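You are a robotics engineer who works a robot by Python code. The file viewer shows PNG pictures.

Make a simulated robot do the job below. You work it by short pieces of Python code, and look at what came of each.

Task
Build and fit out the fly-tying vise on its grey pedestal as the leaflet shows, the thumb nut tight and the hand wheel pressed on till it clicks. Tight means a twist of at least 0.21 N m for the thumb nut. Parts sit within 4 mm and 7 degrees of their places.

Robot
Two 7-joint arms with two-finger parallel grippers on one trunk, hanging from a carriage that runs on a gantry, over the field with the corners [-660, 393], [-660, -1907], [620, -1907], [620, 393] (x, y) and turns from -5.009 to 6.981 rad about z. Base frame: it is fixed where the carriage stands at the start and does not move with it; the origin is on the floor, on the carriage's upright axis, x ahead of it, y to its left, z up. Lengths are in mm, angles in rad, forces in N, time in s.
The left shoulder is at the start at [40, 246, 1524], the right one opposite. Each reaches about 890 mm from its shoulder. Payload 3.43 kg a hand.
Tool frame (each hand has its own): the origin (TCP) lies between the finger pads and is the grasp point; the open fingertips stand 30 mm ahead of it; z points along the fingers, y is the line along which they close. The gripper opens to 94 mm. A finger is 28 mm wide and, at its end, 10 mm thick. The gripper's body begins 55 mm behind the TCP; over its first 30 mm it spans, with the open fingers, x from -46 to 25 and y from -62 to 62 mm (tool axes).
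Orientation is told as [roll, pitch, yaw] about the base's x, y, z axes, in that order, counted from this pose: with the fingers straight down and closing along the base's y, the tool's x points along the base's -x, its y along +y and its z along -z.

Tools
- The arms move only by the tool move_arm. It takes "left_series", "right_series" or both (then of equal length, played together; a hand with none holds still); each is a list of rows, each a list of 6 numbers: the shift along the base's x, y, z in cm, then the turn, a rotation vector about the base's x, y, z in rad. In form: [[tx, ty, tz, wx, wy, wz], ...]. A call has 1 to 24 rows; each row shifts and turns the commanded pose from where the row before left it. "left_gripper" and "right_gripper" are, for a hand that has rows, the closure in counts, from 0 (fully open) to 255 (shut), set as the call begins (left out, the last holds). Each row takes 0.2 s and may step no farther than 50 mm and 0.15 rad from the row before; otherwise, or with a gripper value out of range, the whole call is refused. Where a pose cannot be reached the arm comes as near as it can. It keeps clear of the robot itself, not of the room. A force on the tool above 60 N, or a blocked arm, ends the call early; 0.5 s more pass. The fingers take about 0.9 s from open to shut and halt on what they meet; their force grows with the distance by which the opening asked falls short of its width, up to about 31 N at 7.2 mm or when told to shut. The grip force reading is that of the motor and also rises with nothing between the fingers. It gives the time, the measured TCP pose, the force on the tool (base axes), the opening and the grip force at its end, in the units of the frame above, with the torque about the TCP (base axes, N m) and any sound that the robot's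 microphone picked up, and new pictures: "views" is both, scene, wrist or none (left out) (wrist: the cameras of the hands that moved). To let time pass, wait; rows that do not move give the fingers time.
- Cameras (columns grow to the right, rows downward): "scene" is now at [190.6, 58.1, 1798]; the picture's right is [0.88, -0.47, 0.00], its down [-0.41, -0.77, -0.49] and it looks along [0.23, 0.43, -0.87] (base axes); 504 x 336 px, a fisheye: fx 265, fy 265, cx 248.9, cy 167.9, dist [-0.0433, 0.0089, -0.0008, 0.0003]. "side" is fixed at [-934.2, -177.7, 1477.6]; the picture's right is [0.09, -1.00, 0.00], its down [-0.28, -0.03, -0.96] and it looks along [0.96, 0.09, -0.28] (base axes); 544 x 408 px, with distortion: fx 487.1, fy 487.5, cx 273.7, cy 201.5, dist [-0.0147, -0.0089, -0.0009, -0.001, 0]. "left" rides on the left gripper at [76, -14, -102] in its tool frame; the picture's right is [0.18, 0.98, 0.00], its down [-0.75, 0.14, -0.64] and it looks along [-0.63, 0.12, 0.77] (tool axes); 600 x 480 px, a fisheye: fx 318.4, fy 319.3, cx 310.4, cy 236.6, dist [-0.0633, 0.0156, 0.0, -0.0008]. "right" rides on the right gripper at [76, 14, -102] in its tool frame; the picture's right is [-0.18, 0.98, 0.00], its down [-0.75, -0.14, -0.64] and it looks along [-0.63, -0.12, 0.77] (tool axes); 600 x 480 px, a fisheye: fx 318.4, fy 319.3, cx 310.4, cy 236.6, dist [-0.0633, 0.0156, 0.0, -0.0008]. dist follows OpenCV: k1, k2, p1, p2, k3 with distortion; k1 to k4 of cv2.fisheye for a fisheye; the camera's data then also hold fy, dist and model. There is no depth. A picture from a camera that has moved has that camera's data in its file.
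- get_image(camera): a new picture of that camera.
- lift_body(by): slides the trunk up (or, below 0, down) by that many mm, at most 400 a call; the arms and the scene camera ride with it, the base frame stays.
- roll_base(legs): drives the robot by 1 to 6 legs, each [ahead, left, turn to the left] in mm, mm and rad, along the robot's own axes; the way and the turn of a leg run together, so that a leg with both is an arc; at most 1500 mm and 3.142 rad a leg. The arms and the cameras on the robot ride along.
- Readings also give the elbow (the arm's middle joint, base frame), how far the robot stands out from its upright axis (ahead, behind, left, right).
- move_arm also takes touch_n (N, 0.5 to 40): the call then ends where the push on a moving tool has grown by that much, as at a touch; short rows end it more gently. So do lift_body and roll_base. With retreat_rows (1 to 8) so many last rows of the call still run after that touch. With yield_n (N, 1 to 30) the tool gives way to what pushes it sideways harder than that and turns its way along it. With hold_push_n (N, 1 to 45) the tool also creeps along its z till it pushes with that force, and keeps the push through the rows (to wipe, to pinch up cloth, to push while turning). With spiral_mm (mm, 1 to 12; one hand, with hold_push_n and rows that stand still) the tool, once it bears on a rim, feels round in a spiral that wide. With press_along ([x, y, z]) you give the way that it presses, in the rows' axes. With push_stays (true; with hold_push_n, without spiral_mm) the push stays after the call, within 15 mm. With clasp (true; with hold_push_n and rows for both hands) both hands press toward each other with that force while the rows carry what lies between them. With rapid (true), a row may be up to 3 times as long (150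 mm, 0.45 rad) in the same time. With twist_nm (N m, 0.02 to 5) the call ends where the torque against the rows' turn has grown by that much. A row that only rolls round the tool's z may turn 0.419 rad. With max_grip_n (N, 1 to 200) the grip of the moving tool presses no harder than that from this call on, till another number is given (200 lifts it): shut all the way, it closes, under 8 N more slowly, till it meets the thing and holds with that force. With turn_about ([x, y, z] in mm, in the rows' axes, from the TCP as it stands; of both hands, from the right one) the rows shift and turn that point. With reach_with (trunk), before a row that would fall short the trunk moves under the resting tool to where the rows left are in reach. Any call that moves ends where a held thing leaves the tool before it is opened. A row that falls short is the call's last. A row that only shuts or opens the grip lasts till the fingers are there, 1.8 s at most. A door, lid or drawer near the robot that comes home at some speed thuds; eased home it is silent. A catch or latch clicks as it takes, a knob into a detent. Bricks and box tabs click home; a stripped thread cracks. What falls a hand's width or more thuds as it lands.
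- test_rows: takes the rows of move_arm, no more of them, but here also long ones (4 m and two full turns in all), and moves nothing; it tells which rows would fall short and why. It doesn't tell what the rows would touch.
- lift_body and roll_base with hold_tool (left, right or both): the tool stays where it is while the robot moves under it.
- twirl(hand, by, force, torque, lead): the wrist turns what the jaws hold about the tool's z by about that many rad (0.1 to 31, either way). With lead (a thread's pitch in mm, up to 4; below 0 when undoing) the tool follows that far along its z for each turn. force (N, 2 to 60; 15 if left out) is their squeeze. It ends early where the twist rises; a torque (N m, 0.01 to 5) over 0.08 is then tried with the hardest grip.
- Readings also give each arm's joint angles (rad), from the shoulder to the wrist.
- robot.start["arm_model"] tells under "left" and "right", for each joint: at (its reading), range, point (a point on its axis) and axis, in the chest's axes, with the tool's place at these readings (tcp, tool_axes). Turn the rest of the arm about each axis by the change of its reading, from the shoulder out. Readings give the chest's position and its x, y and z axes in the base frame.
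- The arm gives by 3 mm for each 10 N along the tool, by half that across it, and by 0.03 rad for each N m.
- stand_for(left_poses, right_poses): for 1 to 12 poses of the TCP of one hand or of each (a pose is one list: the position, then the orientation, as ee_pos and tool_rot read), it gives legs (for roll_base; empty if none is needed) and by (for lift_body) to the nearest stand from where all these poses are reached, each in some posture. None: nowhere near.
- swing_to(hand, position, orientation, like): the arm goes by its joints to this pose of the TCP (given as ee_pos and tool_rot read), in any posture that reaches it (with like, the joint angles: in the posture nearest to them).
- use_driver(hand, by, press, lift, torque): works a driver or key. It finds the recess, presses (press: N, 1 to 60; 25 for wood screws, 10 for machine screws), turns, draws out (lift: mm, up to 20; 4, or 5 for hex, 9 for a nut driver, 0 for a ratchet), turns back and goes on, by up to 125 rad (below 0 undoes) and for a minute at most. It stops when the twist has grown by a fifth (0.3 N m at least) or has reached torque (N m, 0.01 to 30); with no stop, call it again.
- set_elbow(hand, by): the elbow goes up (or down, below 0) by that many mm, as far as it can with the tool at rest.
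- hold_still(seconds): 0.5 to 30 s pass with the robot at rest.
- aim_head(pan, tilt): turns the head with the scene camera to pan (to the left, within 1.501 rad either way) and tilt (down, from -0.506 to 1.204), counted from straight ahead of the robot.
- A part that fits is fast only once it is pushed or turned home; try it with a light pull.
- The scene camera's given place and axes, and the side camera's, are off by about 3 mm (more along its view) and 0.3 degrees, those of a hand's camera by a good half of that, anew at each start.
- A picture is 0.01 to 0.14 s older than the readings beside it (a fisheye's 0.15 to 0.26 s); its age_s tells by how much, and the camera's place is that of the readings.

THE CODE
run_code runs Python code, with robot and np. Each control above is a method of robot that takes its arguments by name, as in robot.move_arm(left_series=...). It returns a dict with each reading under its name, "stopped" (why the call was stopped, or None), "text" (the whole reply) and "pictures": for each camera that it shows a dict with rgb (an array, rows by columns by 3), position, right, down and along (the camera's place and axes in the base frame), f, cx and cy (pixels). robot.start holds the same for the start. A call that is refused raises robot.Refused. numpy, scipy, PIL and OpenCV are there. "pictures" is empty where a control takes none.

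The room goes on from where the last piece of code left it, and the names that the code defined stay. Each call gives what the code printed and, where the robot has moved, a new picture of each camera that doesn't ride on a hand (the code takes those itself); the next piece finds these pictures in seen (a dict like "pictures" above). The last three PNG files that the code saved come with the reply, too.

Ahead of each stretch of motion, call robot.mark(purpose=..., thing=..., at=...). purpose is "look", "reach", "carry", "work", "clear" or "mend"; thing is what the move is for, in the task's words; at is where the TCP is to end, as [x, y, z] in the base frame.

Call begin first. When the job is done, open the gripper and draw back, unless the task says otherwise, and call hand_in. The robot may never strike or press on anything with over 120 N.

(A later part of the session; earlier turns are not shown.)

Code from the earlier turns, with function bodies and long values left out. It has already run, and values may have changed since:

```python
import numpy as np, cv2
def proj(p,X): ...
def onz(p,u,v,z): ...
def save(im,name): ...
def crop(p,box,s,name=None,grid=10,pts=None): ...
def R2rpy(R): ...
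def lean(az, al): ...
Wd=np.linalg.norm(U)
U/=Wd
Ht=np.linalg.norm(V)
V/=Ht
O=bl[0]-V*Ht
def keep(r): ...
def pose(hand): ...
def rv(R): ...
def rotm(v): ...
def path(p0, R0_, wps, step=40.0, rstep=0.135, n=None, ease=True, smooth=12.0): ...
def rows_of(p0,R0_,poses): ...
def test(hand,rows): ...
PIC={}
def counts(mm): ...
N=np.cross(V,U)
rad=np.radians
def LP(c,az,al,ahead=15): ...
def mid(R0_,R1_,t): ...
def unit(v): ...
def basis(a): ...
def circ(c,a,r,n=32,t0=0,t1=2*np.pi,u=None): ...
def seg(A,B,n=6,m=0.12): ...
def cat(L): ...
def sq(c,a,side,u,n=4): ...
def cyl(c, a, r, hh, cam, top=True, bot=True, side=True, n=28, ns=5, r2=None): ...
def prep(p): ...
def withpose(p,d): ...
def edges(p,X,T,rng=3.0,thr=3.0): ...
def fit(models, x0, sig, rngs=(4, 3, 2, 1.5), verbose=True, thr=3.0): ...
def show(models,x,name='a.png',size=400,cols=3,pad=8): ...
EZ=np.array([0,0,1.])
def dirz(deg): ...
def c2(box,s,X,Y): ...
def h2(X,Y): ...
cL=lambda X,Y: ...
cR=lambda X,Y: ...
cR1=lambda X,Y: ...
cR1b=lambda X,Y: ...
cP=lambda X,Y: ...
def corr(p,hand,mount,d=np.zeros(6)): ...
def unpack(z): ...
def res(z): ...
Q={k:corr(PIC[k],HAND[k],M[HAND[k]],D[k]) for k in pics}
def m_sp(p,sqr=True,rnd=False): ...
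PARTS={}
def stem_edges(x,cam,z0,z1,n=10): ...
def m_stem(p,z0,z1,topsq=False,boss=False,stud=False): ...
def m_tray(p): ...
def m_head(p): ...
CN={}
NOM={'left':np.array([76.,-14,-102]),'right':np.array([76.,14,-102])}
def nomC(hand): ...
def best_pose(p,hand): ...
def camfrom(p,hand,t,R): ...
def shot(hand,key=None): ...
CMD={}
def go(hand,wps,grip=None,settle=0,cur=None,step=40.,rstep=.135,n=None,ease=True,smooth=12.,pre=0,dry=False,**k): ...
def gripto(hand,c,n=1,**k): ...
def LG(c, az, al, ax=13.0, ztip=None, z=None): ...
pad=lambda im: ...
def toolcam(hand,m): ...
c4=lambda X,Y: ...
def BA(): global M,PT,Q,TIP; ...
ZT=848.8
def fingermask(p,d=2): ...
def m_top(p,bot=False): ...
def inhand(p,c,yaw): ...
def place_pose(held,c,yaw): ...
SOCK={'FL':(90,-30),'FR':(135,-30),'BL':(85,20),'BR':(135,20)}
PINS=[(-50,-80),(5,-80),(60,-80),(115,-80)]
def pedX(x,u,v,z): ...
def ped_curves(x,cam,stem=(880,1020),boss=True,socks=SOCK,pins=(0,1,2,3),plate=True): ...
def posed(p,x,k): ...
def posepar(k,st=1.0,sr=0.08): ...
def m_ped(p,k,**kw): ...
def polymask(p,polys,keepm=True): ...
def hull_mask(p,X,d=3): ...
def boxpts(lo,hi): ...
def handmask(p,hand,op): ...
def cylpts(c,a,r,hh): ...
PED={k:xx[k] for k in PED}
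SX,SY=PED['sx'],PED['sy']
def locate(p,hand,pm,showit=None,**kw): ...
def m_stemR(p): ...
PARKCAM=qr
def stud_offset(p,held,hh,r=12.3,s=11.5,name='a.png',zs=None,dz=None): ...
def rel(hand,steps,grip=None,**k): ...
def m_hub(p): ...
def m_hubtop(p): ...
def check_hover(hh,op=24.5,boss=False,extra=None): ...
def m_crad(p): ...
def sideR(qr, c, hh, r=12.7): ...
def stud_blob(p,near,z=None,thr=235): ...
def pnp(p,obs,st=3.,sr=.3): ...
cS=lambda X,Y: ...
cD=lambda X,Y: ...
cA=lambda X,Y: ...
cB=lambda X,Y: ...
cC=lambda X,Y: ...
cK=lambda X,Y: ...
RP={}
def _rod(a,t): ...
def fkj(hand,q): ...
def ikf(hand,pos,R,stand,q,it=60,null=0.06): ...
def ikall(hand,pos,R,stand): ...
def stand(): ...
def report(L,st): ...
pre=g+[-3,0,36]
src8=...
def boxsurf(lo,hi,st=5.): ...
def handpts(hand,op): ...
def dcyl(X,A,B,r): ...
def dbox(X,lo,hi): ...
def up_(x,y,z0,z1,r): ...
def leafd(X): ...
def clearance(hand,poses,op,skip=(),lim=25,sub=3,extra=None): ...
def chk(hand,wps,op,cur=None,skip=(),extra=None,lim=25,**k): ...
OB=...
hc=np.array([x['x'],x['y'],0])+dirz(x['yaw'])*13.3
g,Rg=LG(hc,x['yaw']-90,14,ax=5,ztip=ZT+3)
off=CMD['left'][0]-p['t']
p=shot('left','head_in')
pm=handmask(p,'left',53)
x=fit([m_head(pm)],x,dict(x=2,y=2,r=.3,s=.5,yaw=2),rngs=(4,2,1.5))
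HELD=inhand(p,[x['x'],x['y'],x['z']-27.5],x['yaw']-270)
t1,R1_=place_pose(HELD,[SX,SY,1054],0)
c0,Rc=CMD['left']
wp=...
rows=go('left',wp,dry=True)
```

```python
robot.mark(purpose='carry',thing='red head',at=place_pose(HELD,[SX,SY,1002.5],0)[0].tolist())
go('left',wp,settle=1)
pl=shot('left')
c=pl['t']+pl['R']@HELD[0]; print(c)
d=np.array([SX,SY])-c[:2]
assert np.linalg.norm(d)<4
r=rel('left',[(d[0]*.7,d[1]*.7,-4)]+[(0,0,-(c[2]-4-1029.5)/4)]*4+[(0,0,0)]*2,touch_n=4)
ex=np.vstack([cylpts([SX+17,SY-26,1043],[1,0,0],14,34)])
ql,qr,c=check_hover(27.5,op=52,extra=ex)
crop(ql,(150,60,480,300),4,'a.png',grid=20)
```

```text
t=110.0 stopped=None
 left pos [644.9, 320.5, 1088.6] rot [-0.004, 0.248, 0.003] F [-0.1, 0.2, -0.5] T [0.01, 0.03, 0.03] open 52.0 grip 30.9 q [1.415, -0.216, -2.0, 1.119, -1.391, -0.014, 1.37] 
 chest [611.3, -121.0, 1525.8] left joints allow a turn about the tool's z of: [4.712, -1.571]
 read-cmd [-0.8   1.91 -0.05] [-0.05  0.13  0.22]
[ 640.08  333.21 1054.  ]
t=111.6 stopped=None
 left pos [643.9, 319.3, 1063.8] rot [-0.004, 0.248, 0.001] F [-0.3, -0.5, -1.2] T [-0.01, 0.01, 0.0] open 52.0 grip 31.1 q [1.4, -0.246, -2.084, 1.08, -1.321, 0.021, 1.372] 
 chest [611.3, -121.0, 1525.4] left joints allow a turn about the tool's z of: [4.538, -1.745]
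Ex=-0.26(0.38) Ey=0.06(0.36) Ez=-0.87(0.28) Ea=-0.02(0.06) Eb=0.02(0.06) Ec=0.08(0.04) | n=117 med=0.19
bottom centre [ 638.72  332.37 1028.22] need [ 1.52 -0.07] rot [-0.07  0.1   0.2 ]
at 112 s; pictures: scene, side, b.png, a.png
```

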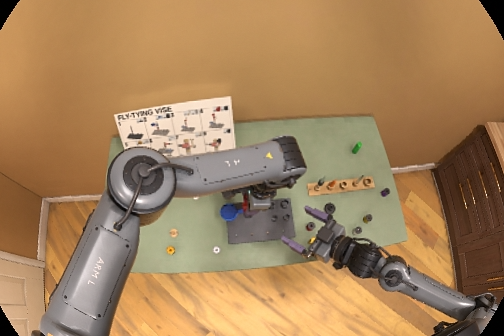

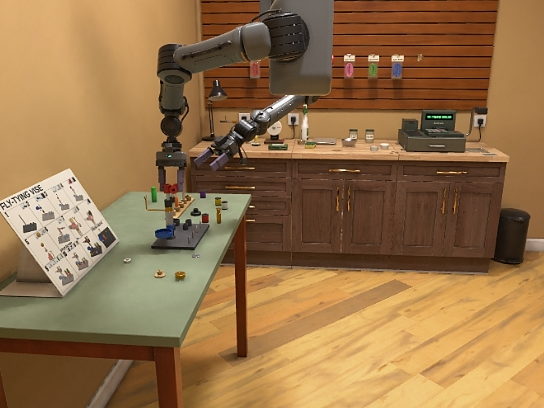

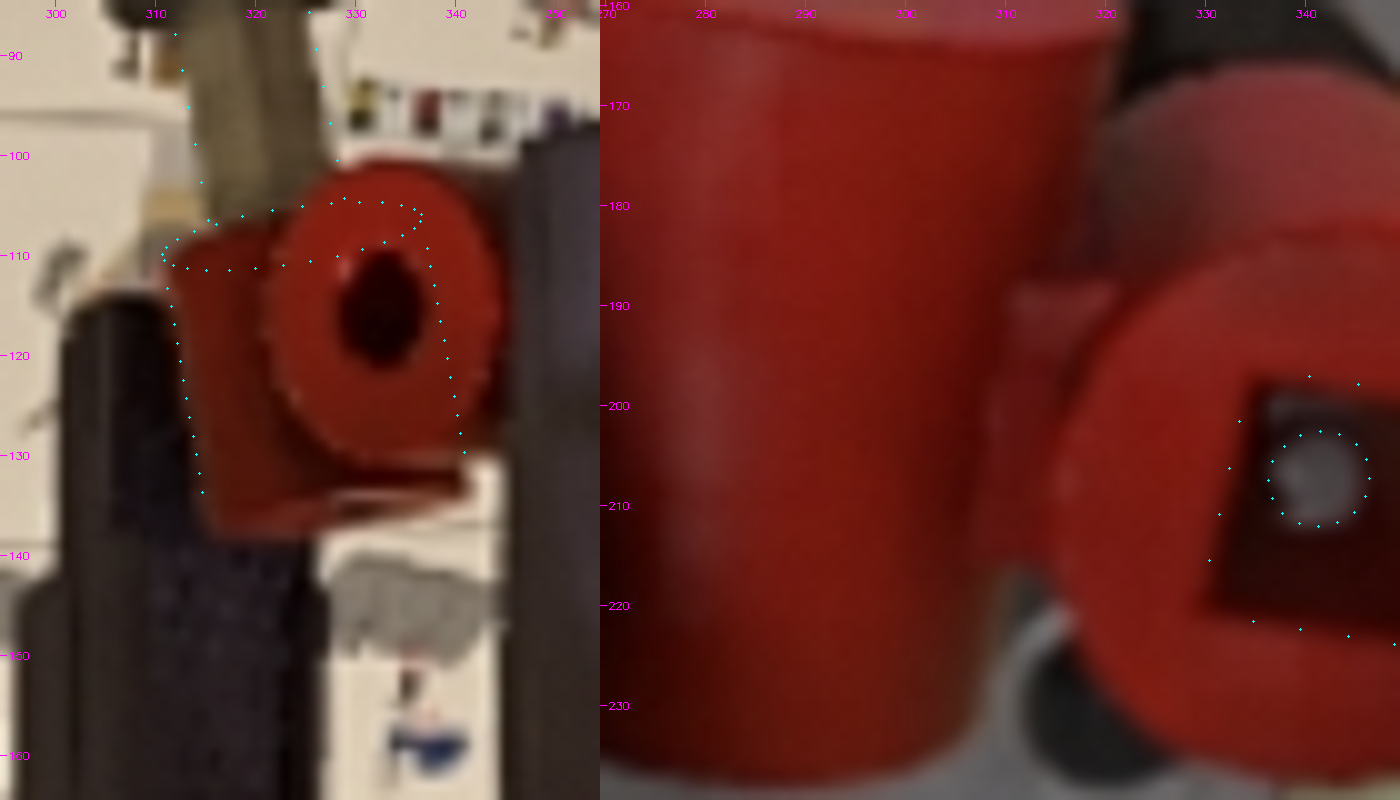

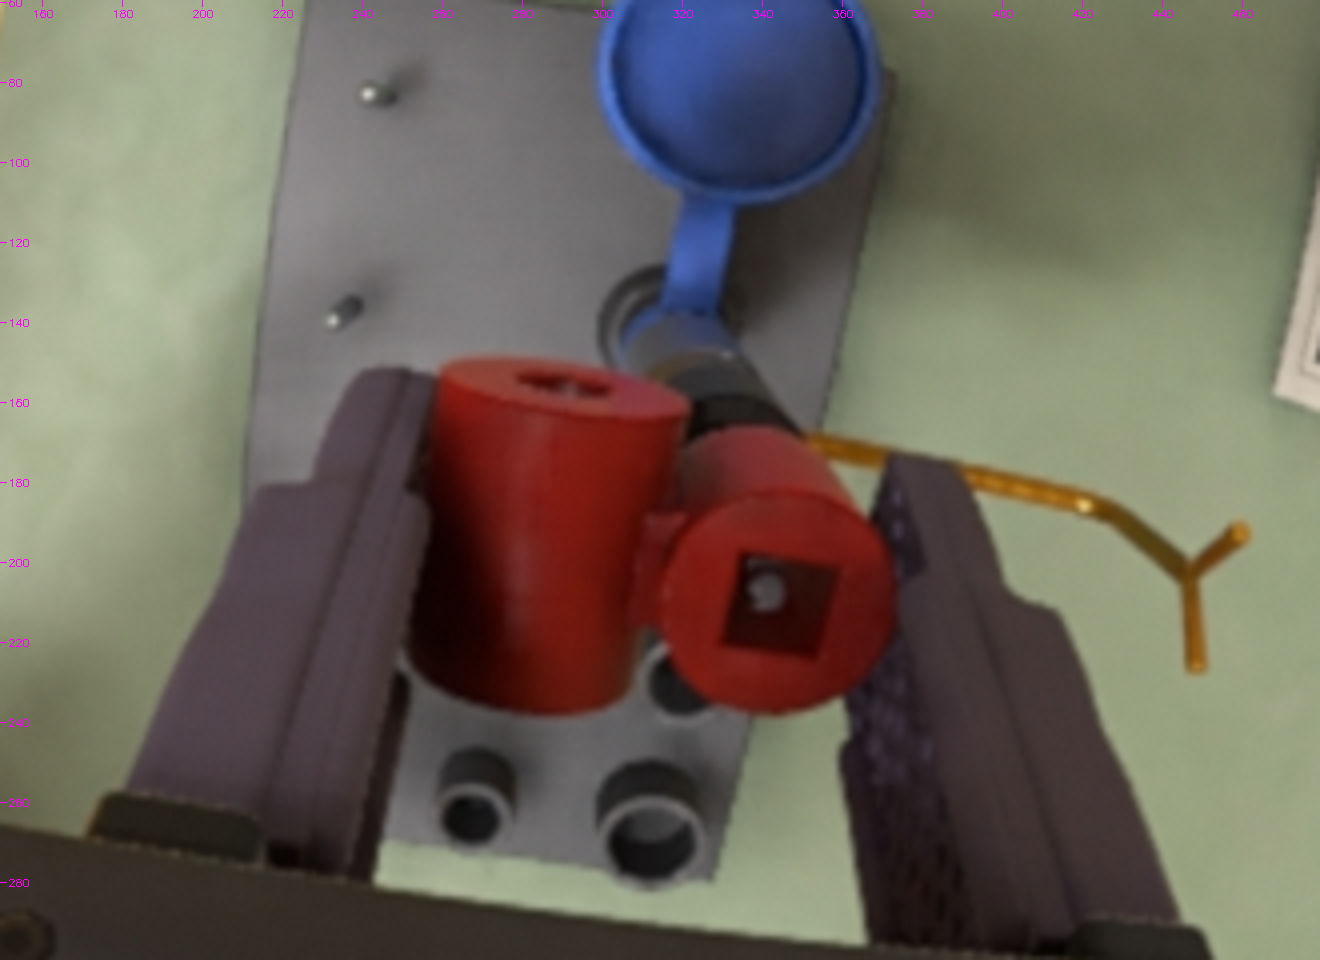

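```python
r=rel('left',[(1.4,-0.15,-.3,0,0,rad(-.2)),(0,0,-2),(0,0,-3),(0,0,-4),(0,0,-5),(0,0,-5),(0,0,-4),(0,0,-3),(0,0,-3)],touch_n=6)
print(pose('left')[0]+pose('left')[1]@HELD[0])
pr=shot('right'); crop(pr,(260,20,400,160),6,'a.png')
```

```text
t=114.3 stopped=stopped in row 9 (left hand): the force on the tool changed by as much as was asked; the commanded pose now lies on the row's line, as far along as the tool got
 left pos [646.9, 318.1, 1038.7] rot [-0.002, 0.248, 0.001] F [-0.4, 2.1, 1.3] T [0.07, 0.0, -0.03] open 52.0 grip 31.0 q [1.342, -0.276, -2.121, 0.998, -1.285, 0.01, 1.339] 
 chest [611.3, -120.7, 1525.3] left joints allow a turn about the tool's z of: [4.538, -1.745] stopped in row 9 (left hand): the force on the tool changed by as much as was asked; the commanded pose now lies on the row's line, as far along as the tool got
[ 641.34  331.84 1004.07]
at 114 s; pictures: scene, side, a.png
```

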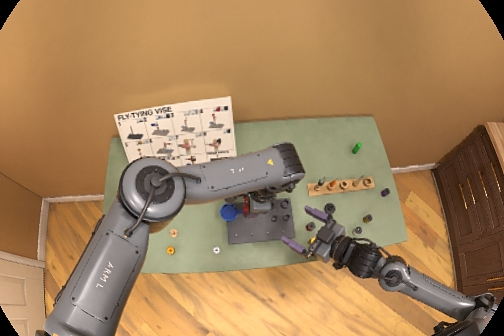

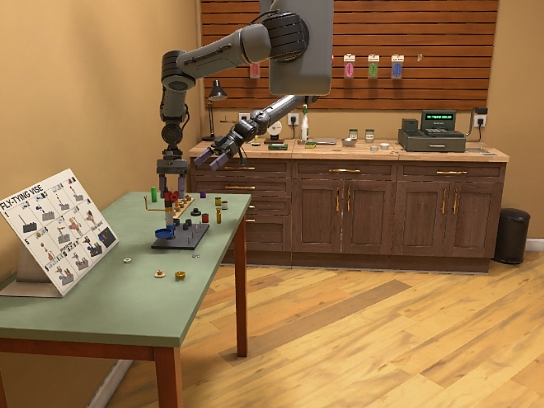

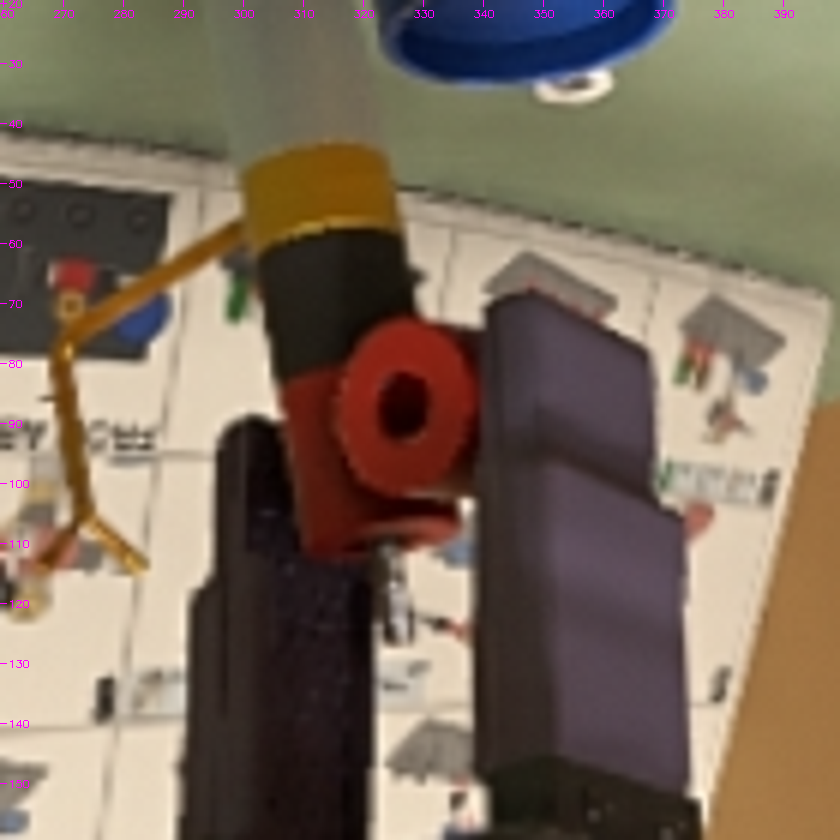

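```python
OB['head']=lambda X:np.minimum(dcyl(X,[SX,SY,1003],[SX,SY,1031],13),dcyl(X,[SX-17,SY-26,1017],[SX+17,SY-26,1017],13.5)); OB['stem']=up_(SX,SY,1002,1048,2.6)
def m_rd(p,bot=True):
    def f(x):
        c=np.array([x['x'],x['y'],x['z']]); return (p,*cat([cyl(c,EZ,x['r'],x['h'],p['position'],side=x['h']>5,bot=bot),circ(c,EZ,x['ri'],14)]))
    return f
for k in ('tray_pre','grey_pre','spB_pre','head_pre'): Q[k]=camfrom(PIC[k],'left',*best_pose(PIC[k],'left'))
ms=[m_rd(Q[k],False) for k in ('spA_pre','right0','tray_pre','grey_pre')]
PARTS['washer']=fit(ms,dict(x=515,y=211.1,z=851,r=12,h=2,ri=3.2),dict(x=1,y=1,z=1,r=1,ri=1),rngs=(3,2,1.5))
a=show(ms,PARTS['washer'],None,size=350,cols=4)
ms=[m_rd(Q[k]) for k in ('left0','left1','park')]
PARTS['nut']=fit(ms,dict(x=347.4,y=217.2,z=864.8,r=14,h=15,ri=3),dict(x=1,y=1,z=1,r=1,h=2,ri=1),rngs=(3,2,1.5))
b=show(ms+ms[:1],PARTS['nut'],None,size=350,cols=4)
ms=[m_rd(Q[k]) for k in ('spA_pre','tray_pre','grey_pre','park')]
PARTS['ring']=fit(ms,dict(x=450,y=417.1,z=855.3,r=11,h=6.5,ri=5),dict(x=1,y=1,z=1,r=1,h=2,ri=1),rngs=(3,2,1.5))
save(np.vstack([a,b,show(ms,PARTS['ring'],None,size=350,cols=4)]),'a.png')
c0,Rc=CMD['left']; xw=PARTS['washer']
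Rg=lean(rad(180),0); g=np.array([xw['x'],xw['y'],ZT+30]); pre=g+[0,0,22]
wp=[(c0+[0,0,52],Rc,25),([560,250,1075],Rg),(pre+[4,4,40],Rg),(pre,Rg,25)]
go('left',wp,dry=True); chk('left',wp,66)
```

```text
x=515.11(0.10) y=211.08(0.11) z=850.26(0.13) r=12.66(0.07) ri=3.66(0.09) | n=168 med=0.38
x=347.90(0.10) y=216.74(0.08) z=864.82(0.16) r=14.23(0.08) h=12.57(0.35) ri=3.00(0.13) | n=198 med=0.21
x=449.93(0.05) y=417.86(0.06) z=855.52(0.10) r=11.01(0.04) h=8.00(0.18) ri=5.11(0.07) | n=257 med=0.34
left 12 rows: every row is in reach
clearance {'stack': (8.5, 'finger', 0.0), 'stem': (6.9, 'finger', 3.3), 'head': (5.7, 'finger', 0.0), 'table': (22.0, 'finger', 12.0)}
at 114 s; pictures: scene, side, a.png
```

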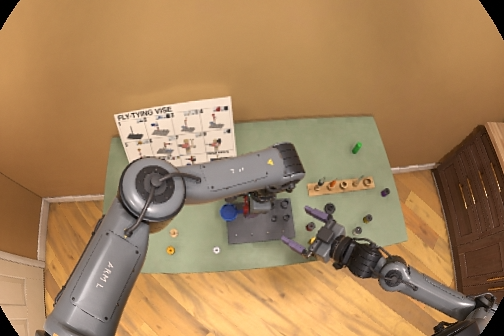

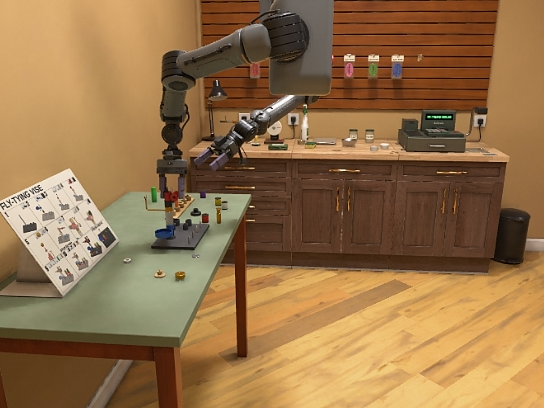

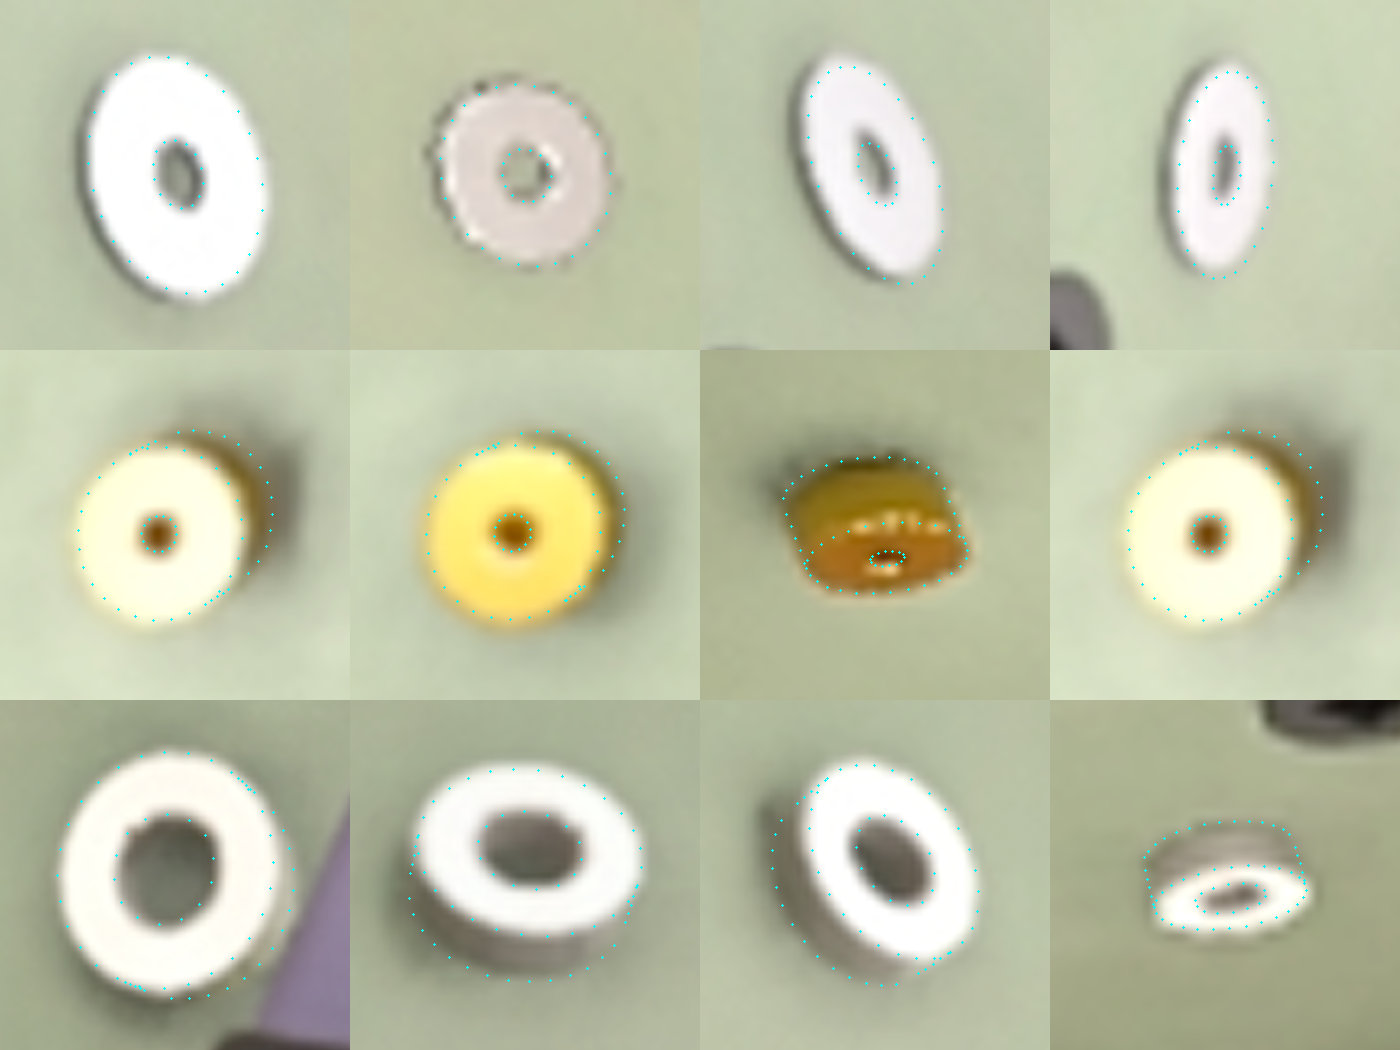

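```python
wp=[(c0+[0,0,60],Rc,25),([560,250,1085],Rg),(pre+[4,4,40],Rg),(pre,Rg,25)]
chk('left',wp,66)
robot.mark(purpose='clear',thing='red head',at=(c0+[0,0,60]).tolist())
gripto('left',counts(66),1,quiet=True)
robot.mark(purpose='reach',thing='steel washer',at=g.tolist())
go('left',wp,settle=2)
p=shot('left','wash_pre'); pm=handmask(p,'left',66)
x=fit([m_rd(pm,False)],dict(xw,z=850.7),dict(x=2,y=2,z=.3,r=.3,ri=.3),rngs=(5,3,2,1.5))
show([m_rd(pm,False)],x,'a.png',size=500); crop(p,(0,0,600,480),2,'b.png',grid=50)
pr=shot('right','head_on'); crop(pr,(260,20,400,160),6,'c.png')
```

```text
clearance {'stack': (8.5, 'finger', 0.0), 'stem': (14.4, 'finger', 3.3), 'head': (5.7, 'finger', 0.0), 'table': (22.0, 'finger', 12.0)}
t=117.9 stopped=None
 left pos [516.1, 210.6, 900.4] rot [-0.003, 0.003, -0.006] F [-0.1, -0.1, 0.8] T [-0.03, 0.0, 0.0] open 66.5 grip 0.0 q [1.117, 0.244, -2.22, 1.466, -0.773, -0.363, 1.21] 
 chest [611.6, -122.5, 1528.1] left joints allow a turn about the tool's z of: [4.363, -5.061]
 read-cmd [ 0.99 -0.48 -0.4 ] [-0.17  0.17 -0.34]
x=516.83(0.16) y=211.33(0.06) z=850.75(0.30) r=12.96(0.05) ri=3.84(0.07) | n=42 med=0.10
at 118 s; pictures: scene, side, a.png, b.png, c.png
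```

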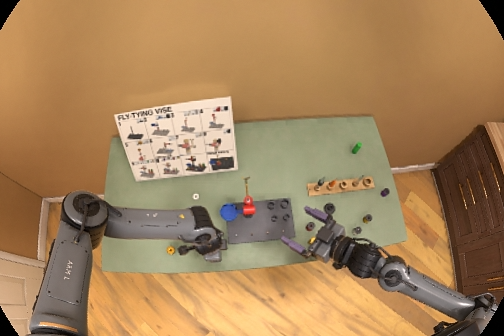

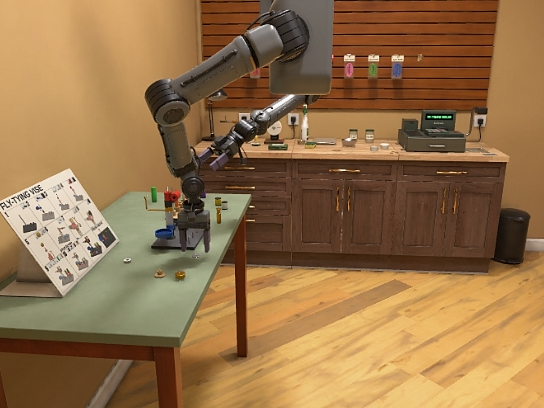

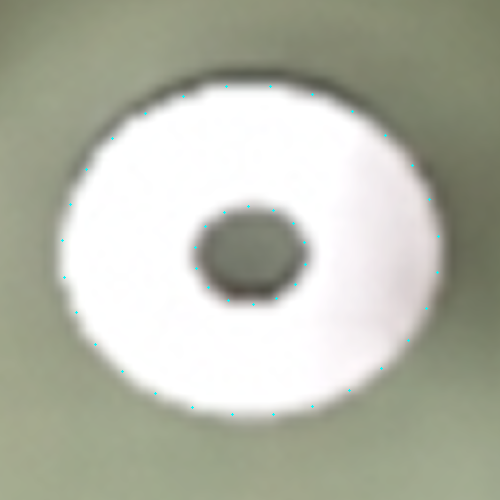

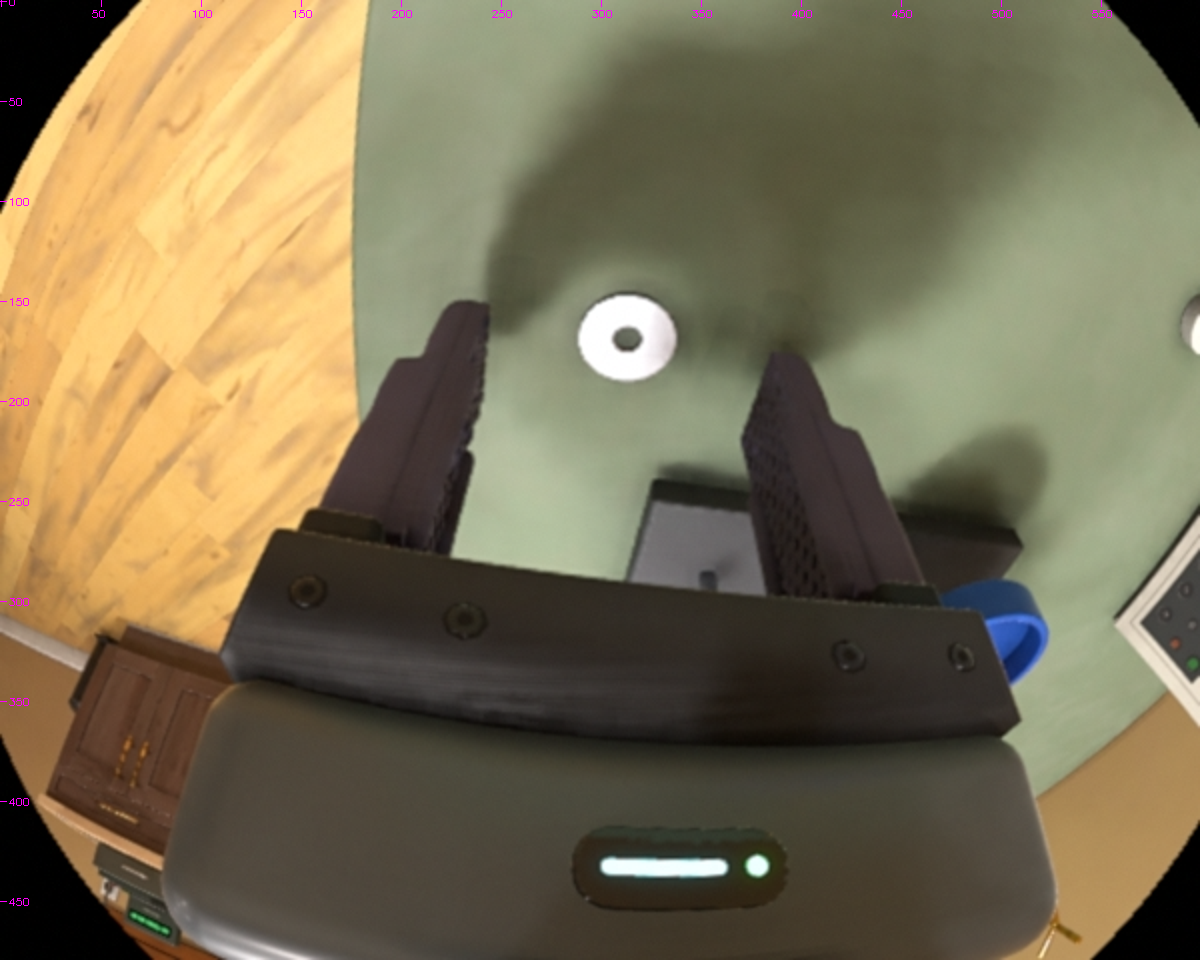

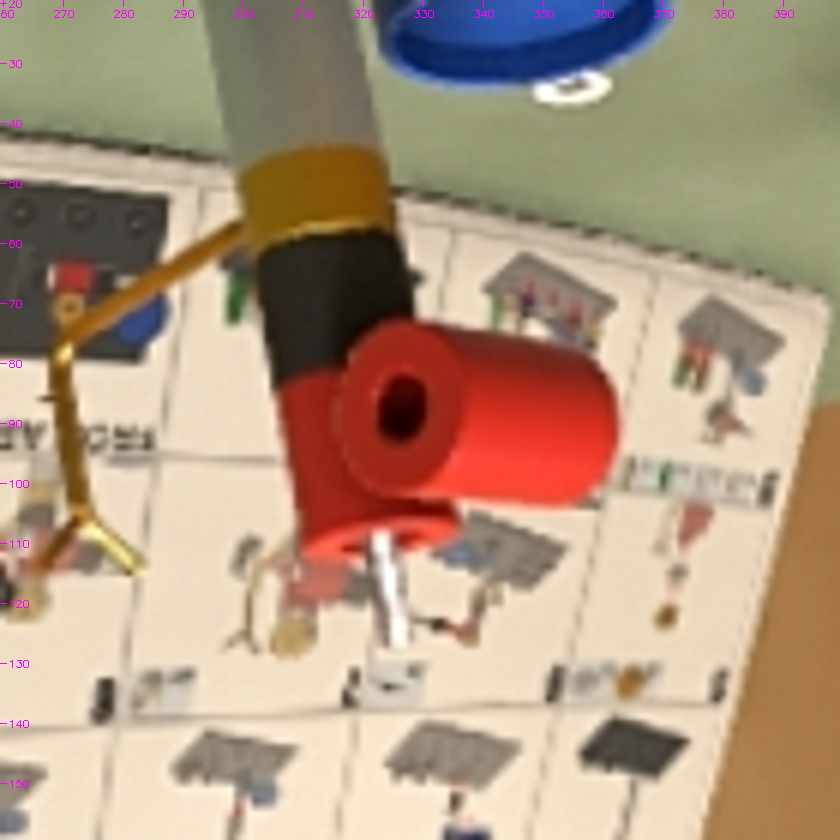

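```python
d=np.array([x['x'],x['y']])-p['t'][:2]; print(d,p['t'])
r=rel('left',[(d[0]*.5,d[1]*.5,-5),(d[0]*.5,d[1]*.5,-5),(0,0,-5),(0,0,-3),(0,0,-2),(0,0,-1.5),(0,0,-1.5),(0,0,-1.5),(0,0,-1.5)],grip=counts(36),touch_n=3)
```

```text
[0.6  1.04] [516.23 210.28 900.08]
t=119.6 stopped=stopped in row 6 (left hand): the force on the tool changed by as much as was asked; the commanded pose now lies on the row's line, as far along as the tool got
 left pos [516.3, 212.3, 880.0] rot [-0.001, 0.001, -0.008] F [0.8, -0.2, 0.4] T [-0.03, -0.01, -0.02] open 36.1 grip 0.1 q [1.044, 0.253, -2.159, 1.389, -0.777, -0.38, 1.124] 
 chest [612.4, -120.7, 1526.0] left joints allow a turn about the tool's z of: [4.363, -4.887] stopped in row 6 (left hand): the force on the tool changed by as much as was asked; the commanded pose now lies on the row's line, as far along as the tool got
at 120 s; pictures: scene, side
```

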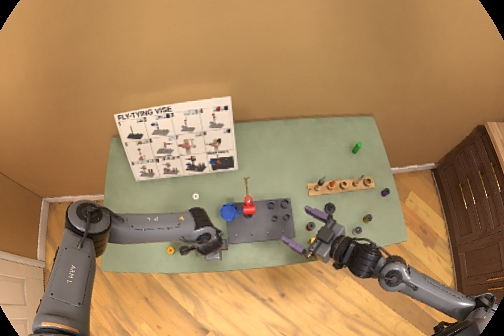

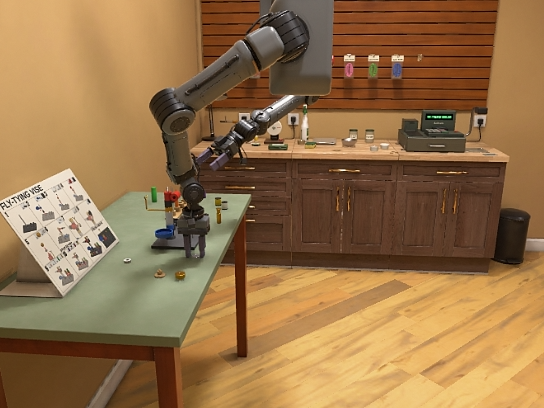

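```python
r=rel('left',[(0,0,-.6),(0,0,0),(0,0,0),(0,0,0)])
print([l for l in r['text'].split('\n') if 'mean' in l])
```

```text
t=120.5 stopped=None
 left pos [516.3, 212.3, 880.0] rot [-0.002, 0.0, -0.004] F [0.8, 0.1, 0.9] T [0.02, 0.0, 0.01] open 36.1 grip 0.0 q [1.044, 0.253, -2.159, 1.388, -0.777, -0.38, 1.124] 
 chest [612.4, -120.7, 1526.0] left joints allow a turn about the tool's z of: [4.363, -4.887]
['left_mean force: [0.16, 0.06, 0.35]', 'right_mean force: [-0.36, -0.07, -0.1]']
at 121 s; pictures: scene, side
```

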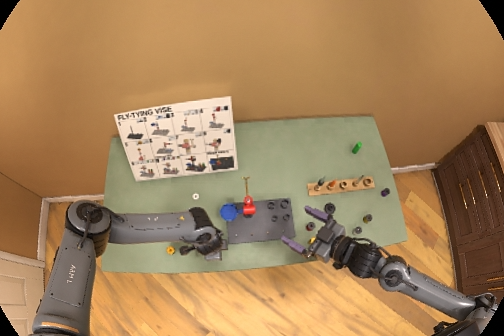

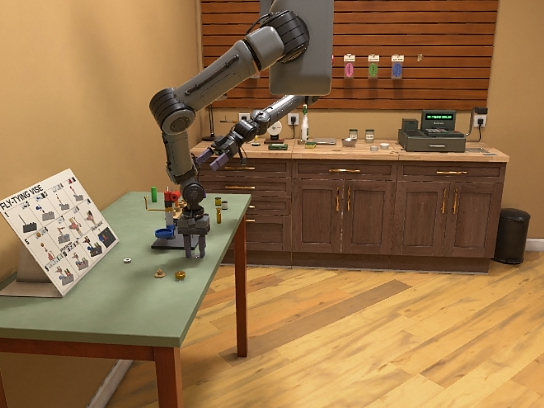

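```python
r=gripto('left',255,2)
p=shot('left','wash_in'); pm=handmask(p,'left',26)
zt_=(p['t'][2]-30)
x=fit([m_rd(pm,False)],dict(x,x=p['t'][0],y=p['t'][1],z=zt_+2),dict(x=2,y=2,r=.3,ri=.3),rngs=(5,3,2,1.5))
show([m_rd(pm,False)],x,'a.png',size=700,pad=25); print(p['t'])
```

```text
t=121.7 stopped=None
 left pos [516.2, 213.1, 878.8] rot [0.0, 0.0, -0.006] F [-0.2, -0.2, 2.7] T [0.06, -0.02, 0.01] open 23.2 grip 30.7 q [1.044, 0.253, -2.159, 1.388, -0.775, -0.382, 1.122] 
 chest [612.4, -120.6, 1526.0] left joints allow a turn about the tool's z of: [4.363, -4.887]
x=516.50(0.06) y=212.75(0.08) r=12.83(0.06) ri=3.79(0.07) | n=30 med=0.10
[516.53 212.78 879.35]
at 122 s; pictures: scene, side, a.png
```

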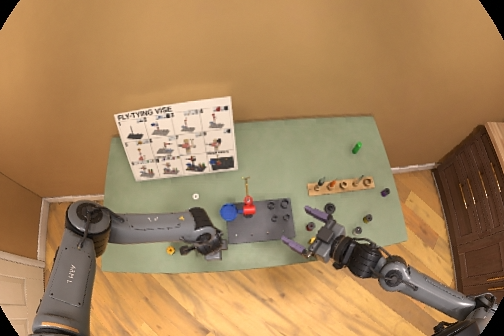

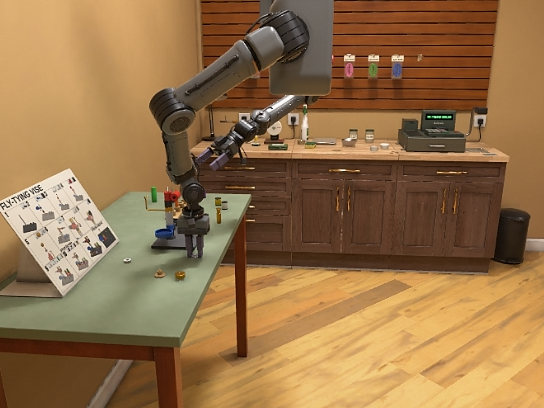

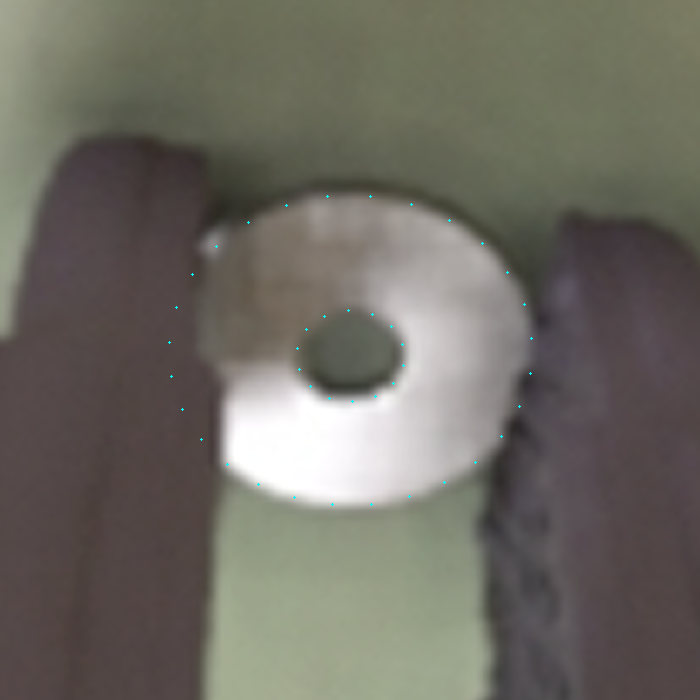

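```python
HELD=inhand(p,[x['x'],x['y'],x['z']-2],0); print(HELD[0])
CMD['left']=(p['t'],p['R'])
t1,R1_=place_pose(HELD,[SX,SY,1051.5],0); R1_=lean(rad(180),0)
c0,Rc=CMD['left']
wp=[(c0+[0,0,40],Rc,22),([560,255,1095],R1_),(t1+[-15,-15,14],R1_),(t1,R1_,14)]
go('left',wp,dry=True); chk('left',wp,24)
robot.mark(purpose='carry',thing='steel washer',at=[SX,SY,1061])
go('left',wp,settle=2)
pl=shot('left','wash_hov'); pr=shot('right')
save(np.hstack([crop(pl,(270,140,360,230),8),crop(pr,(290,80,380,170),8)]),'a.png'); crop(pl,(100,0,520,300),3,'b.png',grid=50)
```

```text
[ 0.04 -0.04 30.  ]
left 12 rows: every row is in reach
clearance {'table': (0.5, 'finger', 0.0), 'stem': (9.0, 'finger', 11.0), 'head': (20.5, 'finger', 12.0)}
t=124.6 stopped=None
 left pos [638.1, 329.6, 1081.5] rot [0.0, 0.0, -0.006] F [0.3, -0.1, -2.1] T [0.03, -0.01, 0.0] open 23.2 grip 31.5 q [1.386, 0.019, -1.902, 1.319, -1.203, -0.098, 1.302] 
 chest [610.5, -122.6, 1526.9] left joints allow a turn about the tool's z of: [4.712, -1.745]
 read-cmd [-2.17 -2.72  0.  ] [ 0.    0.   -0.34]
at 125 s; pictures: scene, side, a.png, b.png
```

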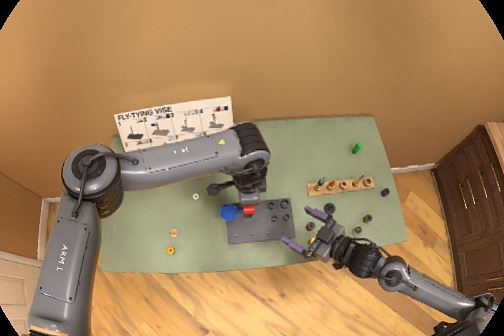

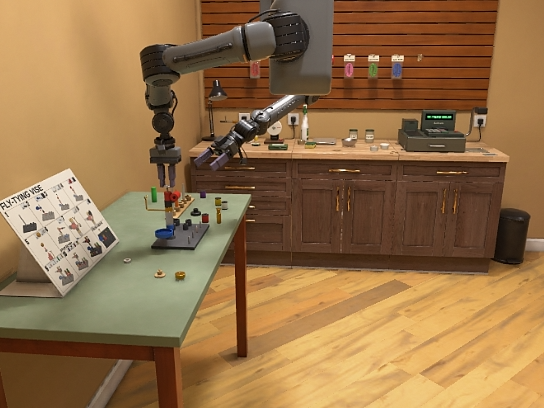

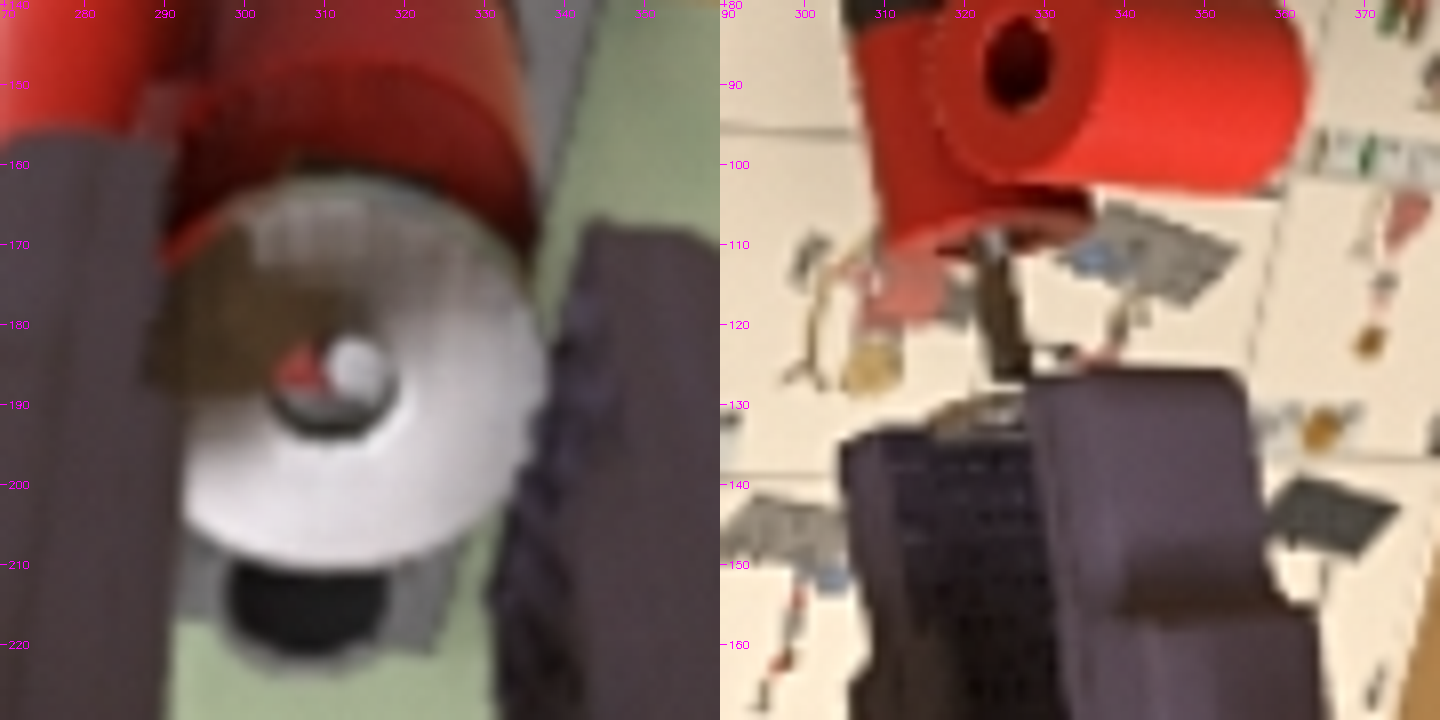

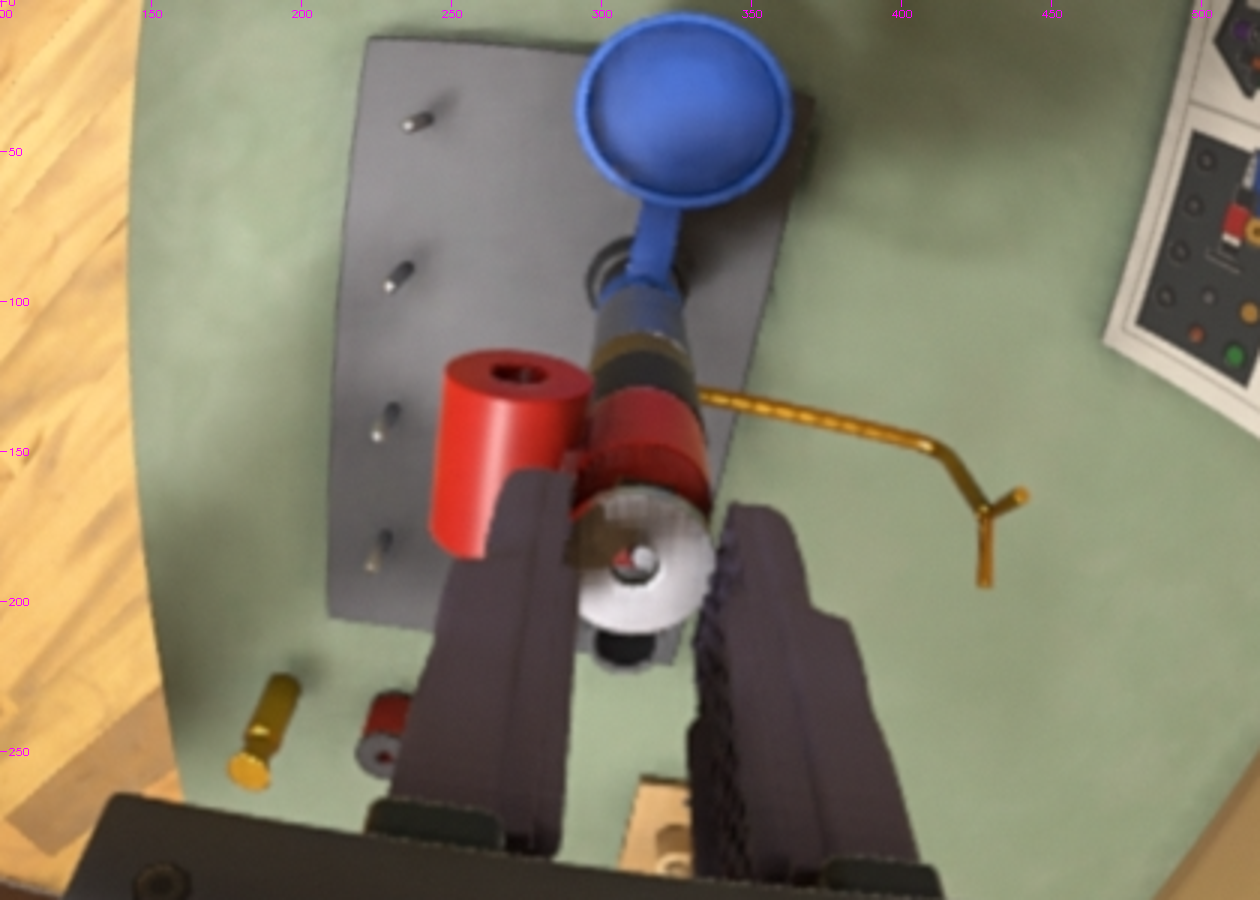

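```python
def vise_mask(pm):
    pm=hull_mask(pm,cylpts([SX-65,SY,911],EZ,30,15)); pm=hull_mask(pm,cylpts([SX,SY,1050],EZ,15,185))
    pm=hull_mask(pm,cylpts([SX+17,SY-26,1017],[1,0,0],14,34)); pm=hull_mask(pm,cylpts([SX,413,964],[0,1,0],3,80)); return pm
plm=vise_mask(handmask(pl,'left',26))
ql=locate(pl,'left',plm,boss=False,stem=None,showit='b.png')
ct=ql['t']+ql['R']@HELD[0]+EZ*2
qm=dict(ql,mask=handmask(ql,'left',26)['mask'])
x=fit([m_rd(qm,False)],dict(x,x=ct[0],y=ct[1],z=ct[2]),dict(x=2,y=2,r=.2,ri=.2),rngs=(3,2,1.5))
Xs=onz(ql,313.7,185.4,PED['zt']); print('washer',ct,x,'stud seen',Xs,'need',Xs[:2]-[x['x'],x['y']],'by pedestal',np.array([SX,SY])-[x['x'],x['y']])
qr=dict(PARKCAM,rgb=pr['rgb'])
F_=ql['t']+np.array([[a,b*(23.2/2+.8+c_),29.5] for a in(-14,14) for b in(-1,1) for c_ in (0,9)])@ql['R'].T
save(np.hstack([crop(qr,(295,110,365,150),12,pts=proj(qr,np.vstack([circ([x['x'],x['y'],x['z']-2],EZ,12.8,30)[0],F_,circ([SX,SY,PED['zt']],EZ,2.4,8)[0]])))]),'a.png')
```

```text
Ex=0.30(0.40) Ey=0.54(0.38) Ez=-0.33(0.34) Ea=0.01(0.06) Eb=-0.02(0.06) Ec=0.11(0.05) | n=63 med=0.24
x=639.33(0.08) y=330.13(0.09) r=12.85(0.08) ri=3.73(0.07) | n=28 med=0.22
washer [ 639.25  330.2  1053.08] {'x': np.float64(639.3263883356751), 'y': np.float64(330.13446681247933), 'z': np.float64(1053.0800267372645), 'r': np.float64(12.848186957362893), 'h': 2, 'ri': np.float64(3.7314552790449316)} stud seen [ 640.48  331.64 1047.8 ] need [1.15 1.51] by pedestal [0.91 2.16]
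at 125 s; pictures: b.png, a.png
```

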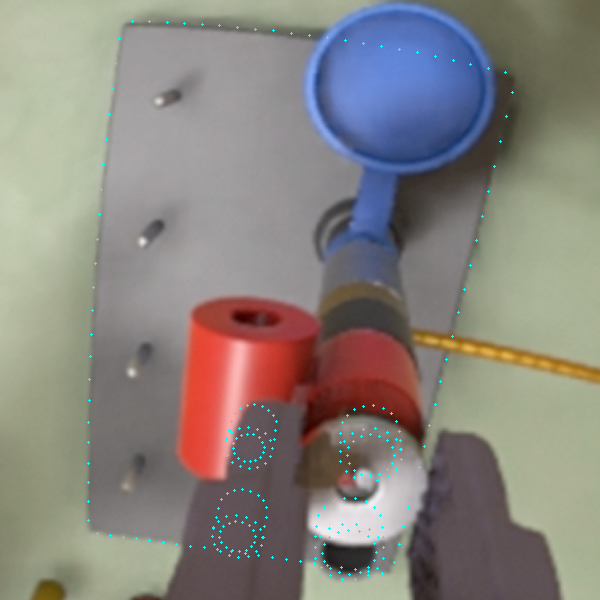

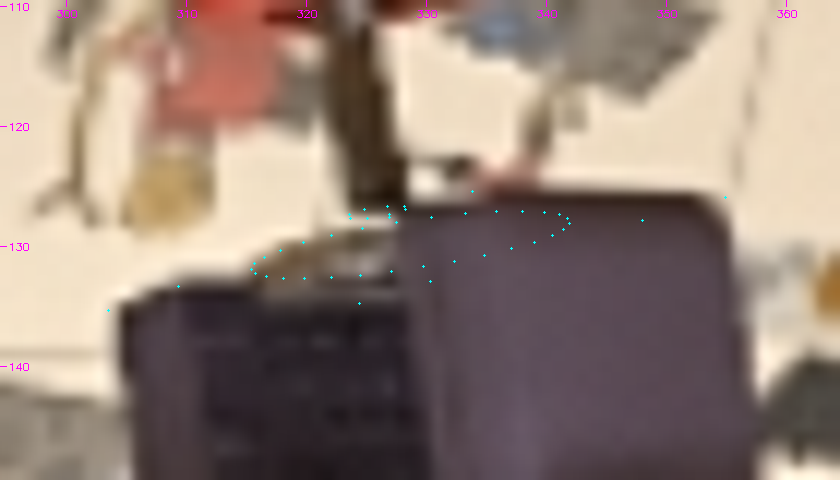

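```python
r=rel('left',[(1.05,1.7,-1.2),(0,0,-1.2),(0,0,0),(0,0,0)])
pl=shot('left'); 
save(crop(pl,(285,160,340,215),14),'a.png')
ql=locate(pl,'left',vise_mask(handmask(pl,'left',26)),boss=False,stem=None)
ct=ql['t']+ql['R']@HELD[0]+EZ*2; print(ct,np.array([SX,SY])-ct[:2],proj(ql,np.array([SX,SY,PED['zt']])))
```

```text
t=125.5 stopped=None
 left pos [640.0, 332.6, 1079.9] rot [0.0, 0.0, -0.006] F [-0.3, 0.4, -0.7] T [-0.02, -0.01, -0.02] open 23.2 grip 30.7 q [1.382, 0.01, -1.904, 1.299, -1.199, -0.093, 1.292] 
 chest [610.6, -122.6, 1526.9] left joints allow a turn about the tool's z of: [4.712, -1.745]
Ex=-0.42(0.39) Ey=0.39(0.38) Ez=-1.28(0.33) Ea=-0.00(0.06) Eb=0.05(0.06) Ec=0.14(0.05) | n=64 med=0.23
[ 639.98  332.65 1049.87] [ 0.26 -0.35] [310.47 186.53]
at 126 s; pictures: scene, side, a.png
```

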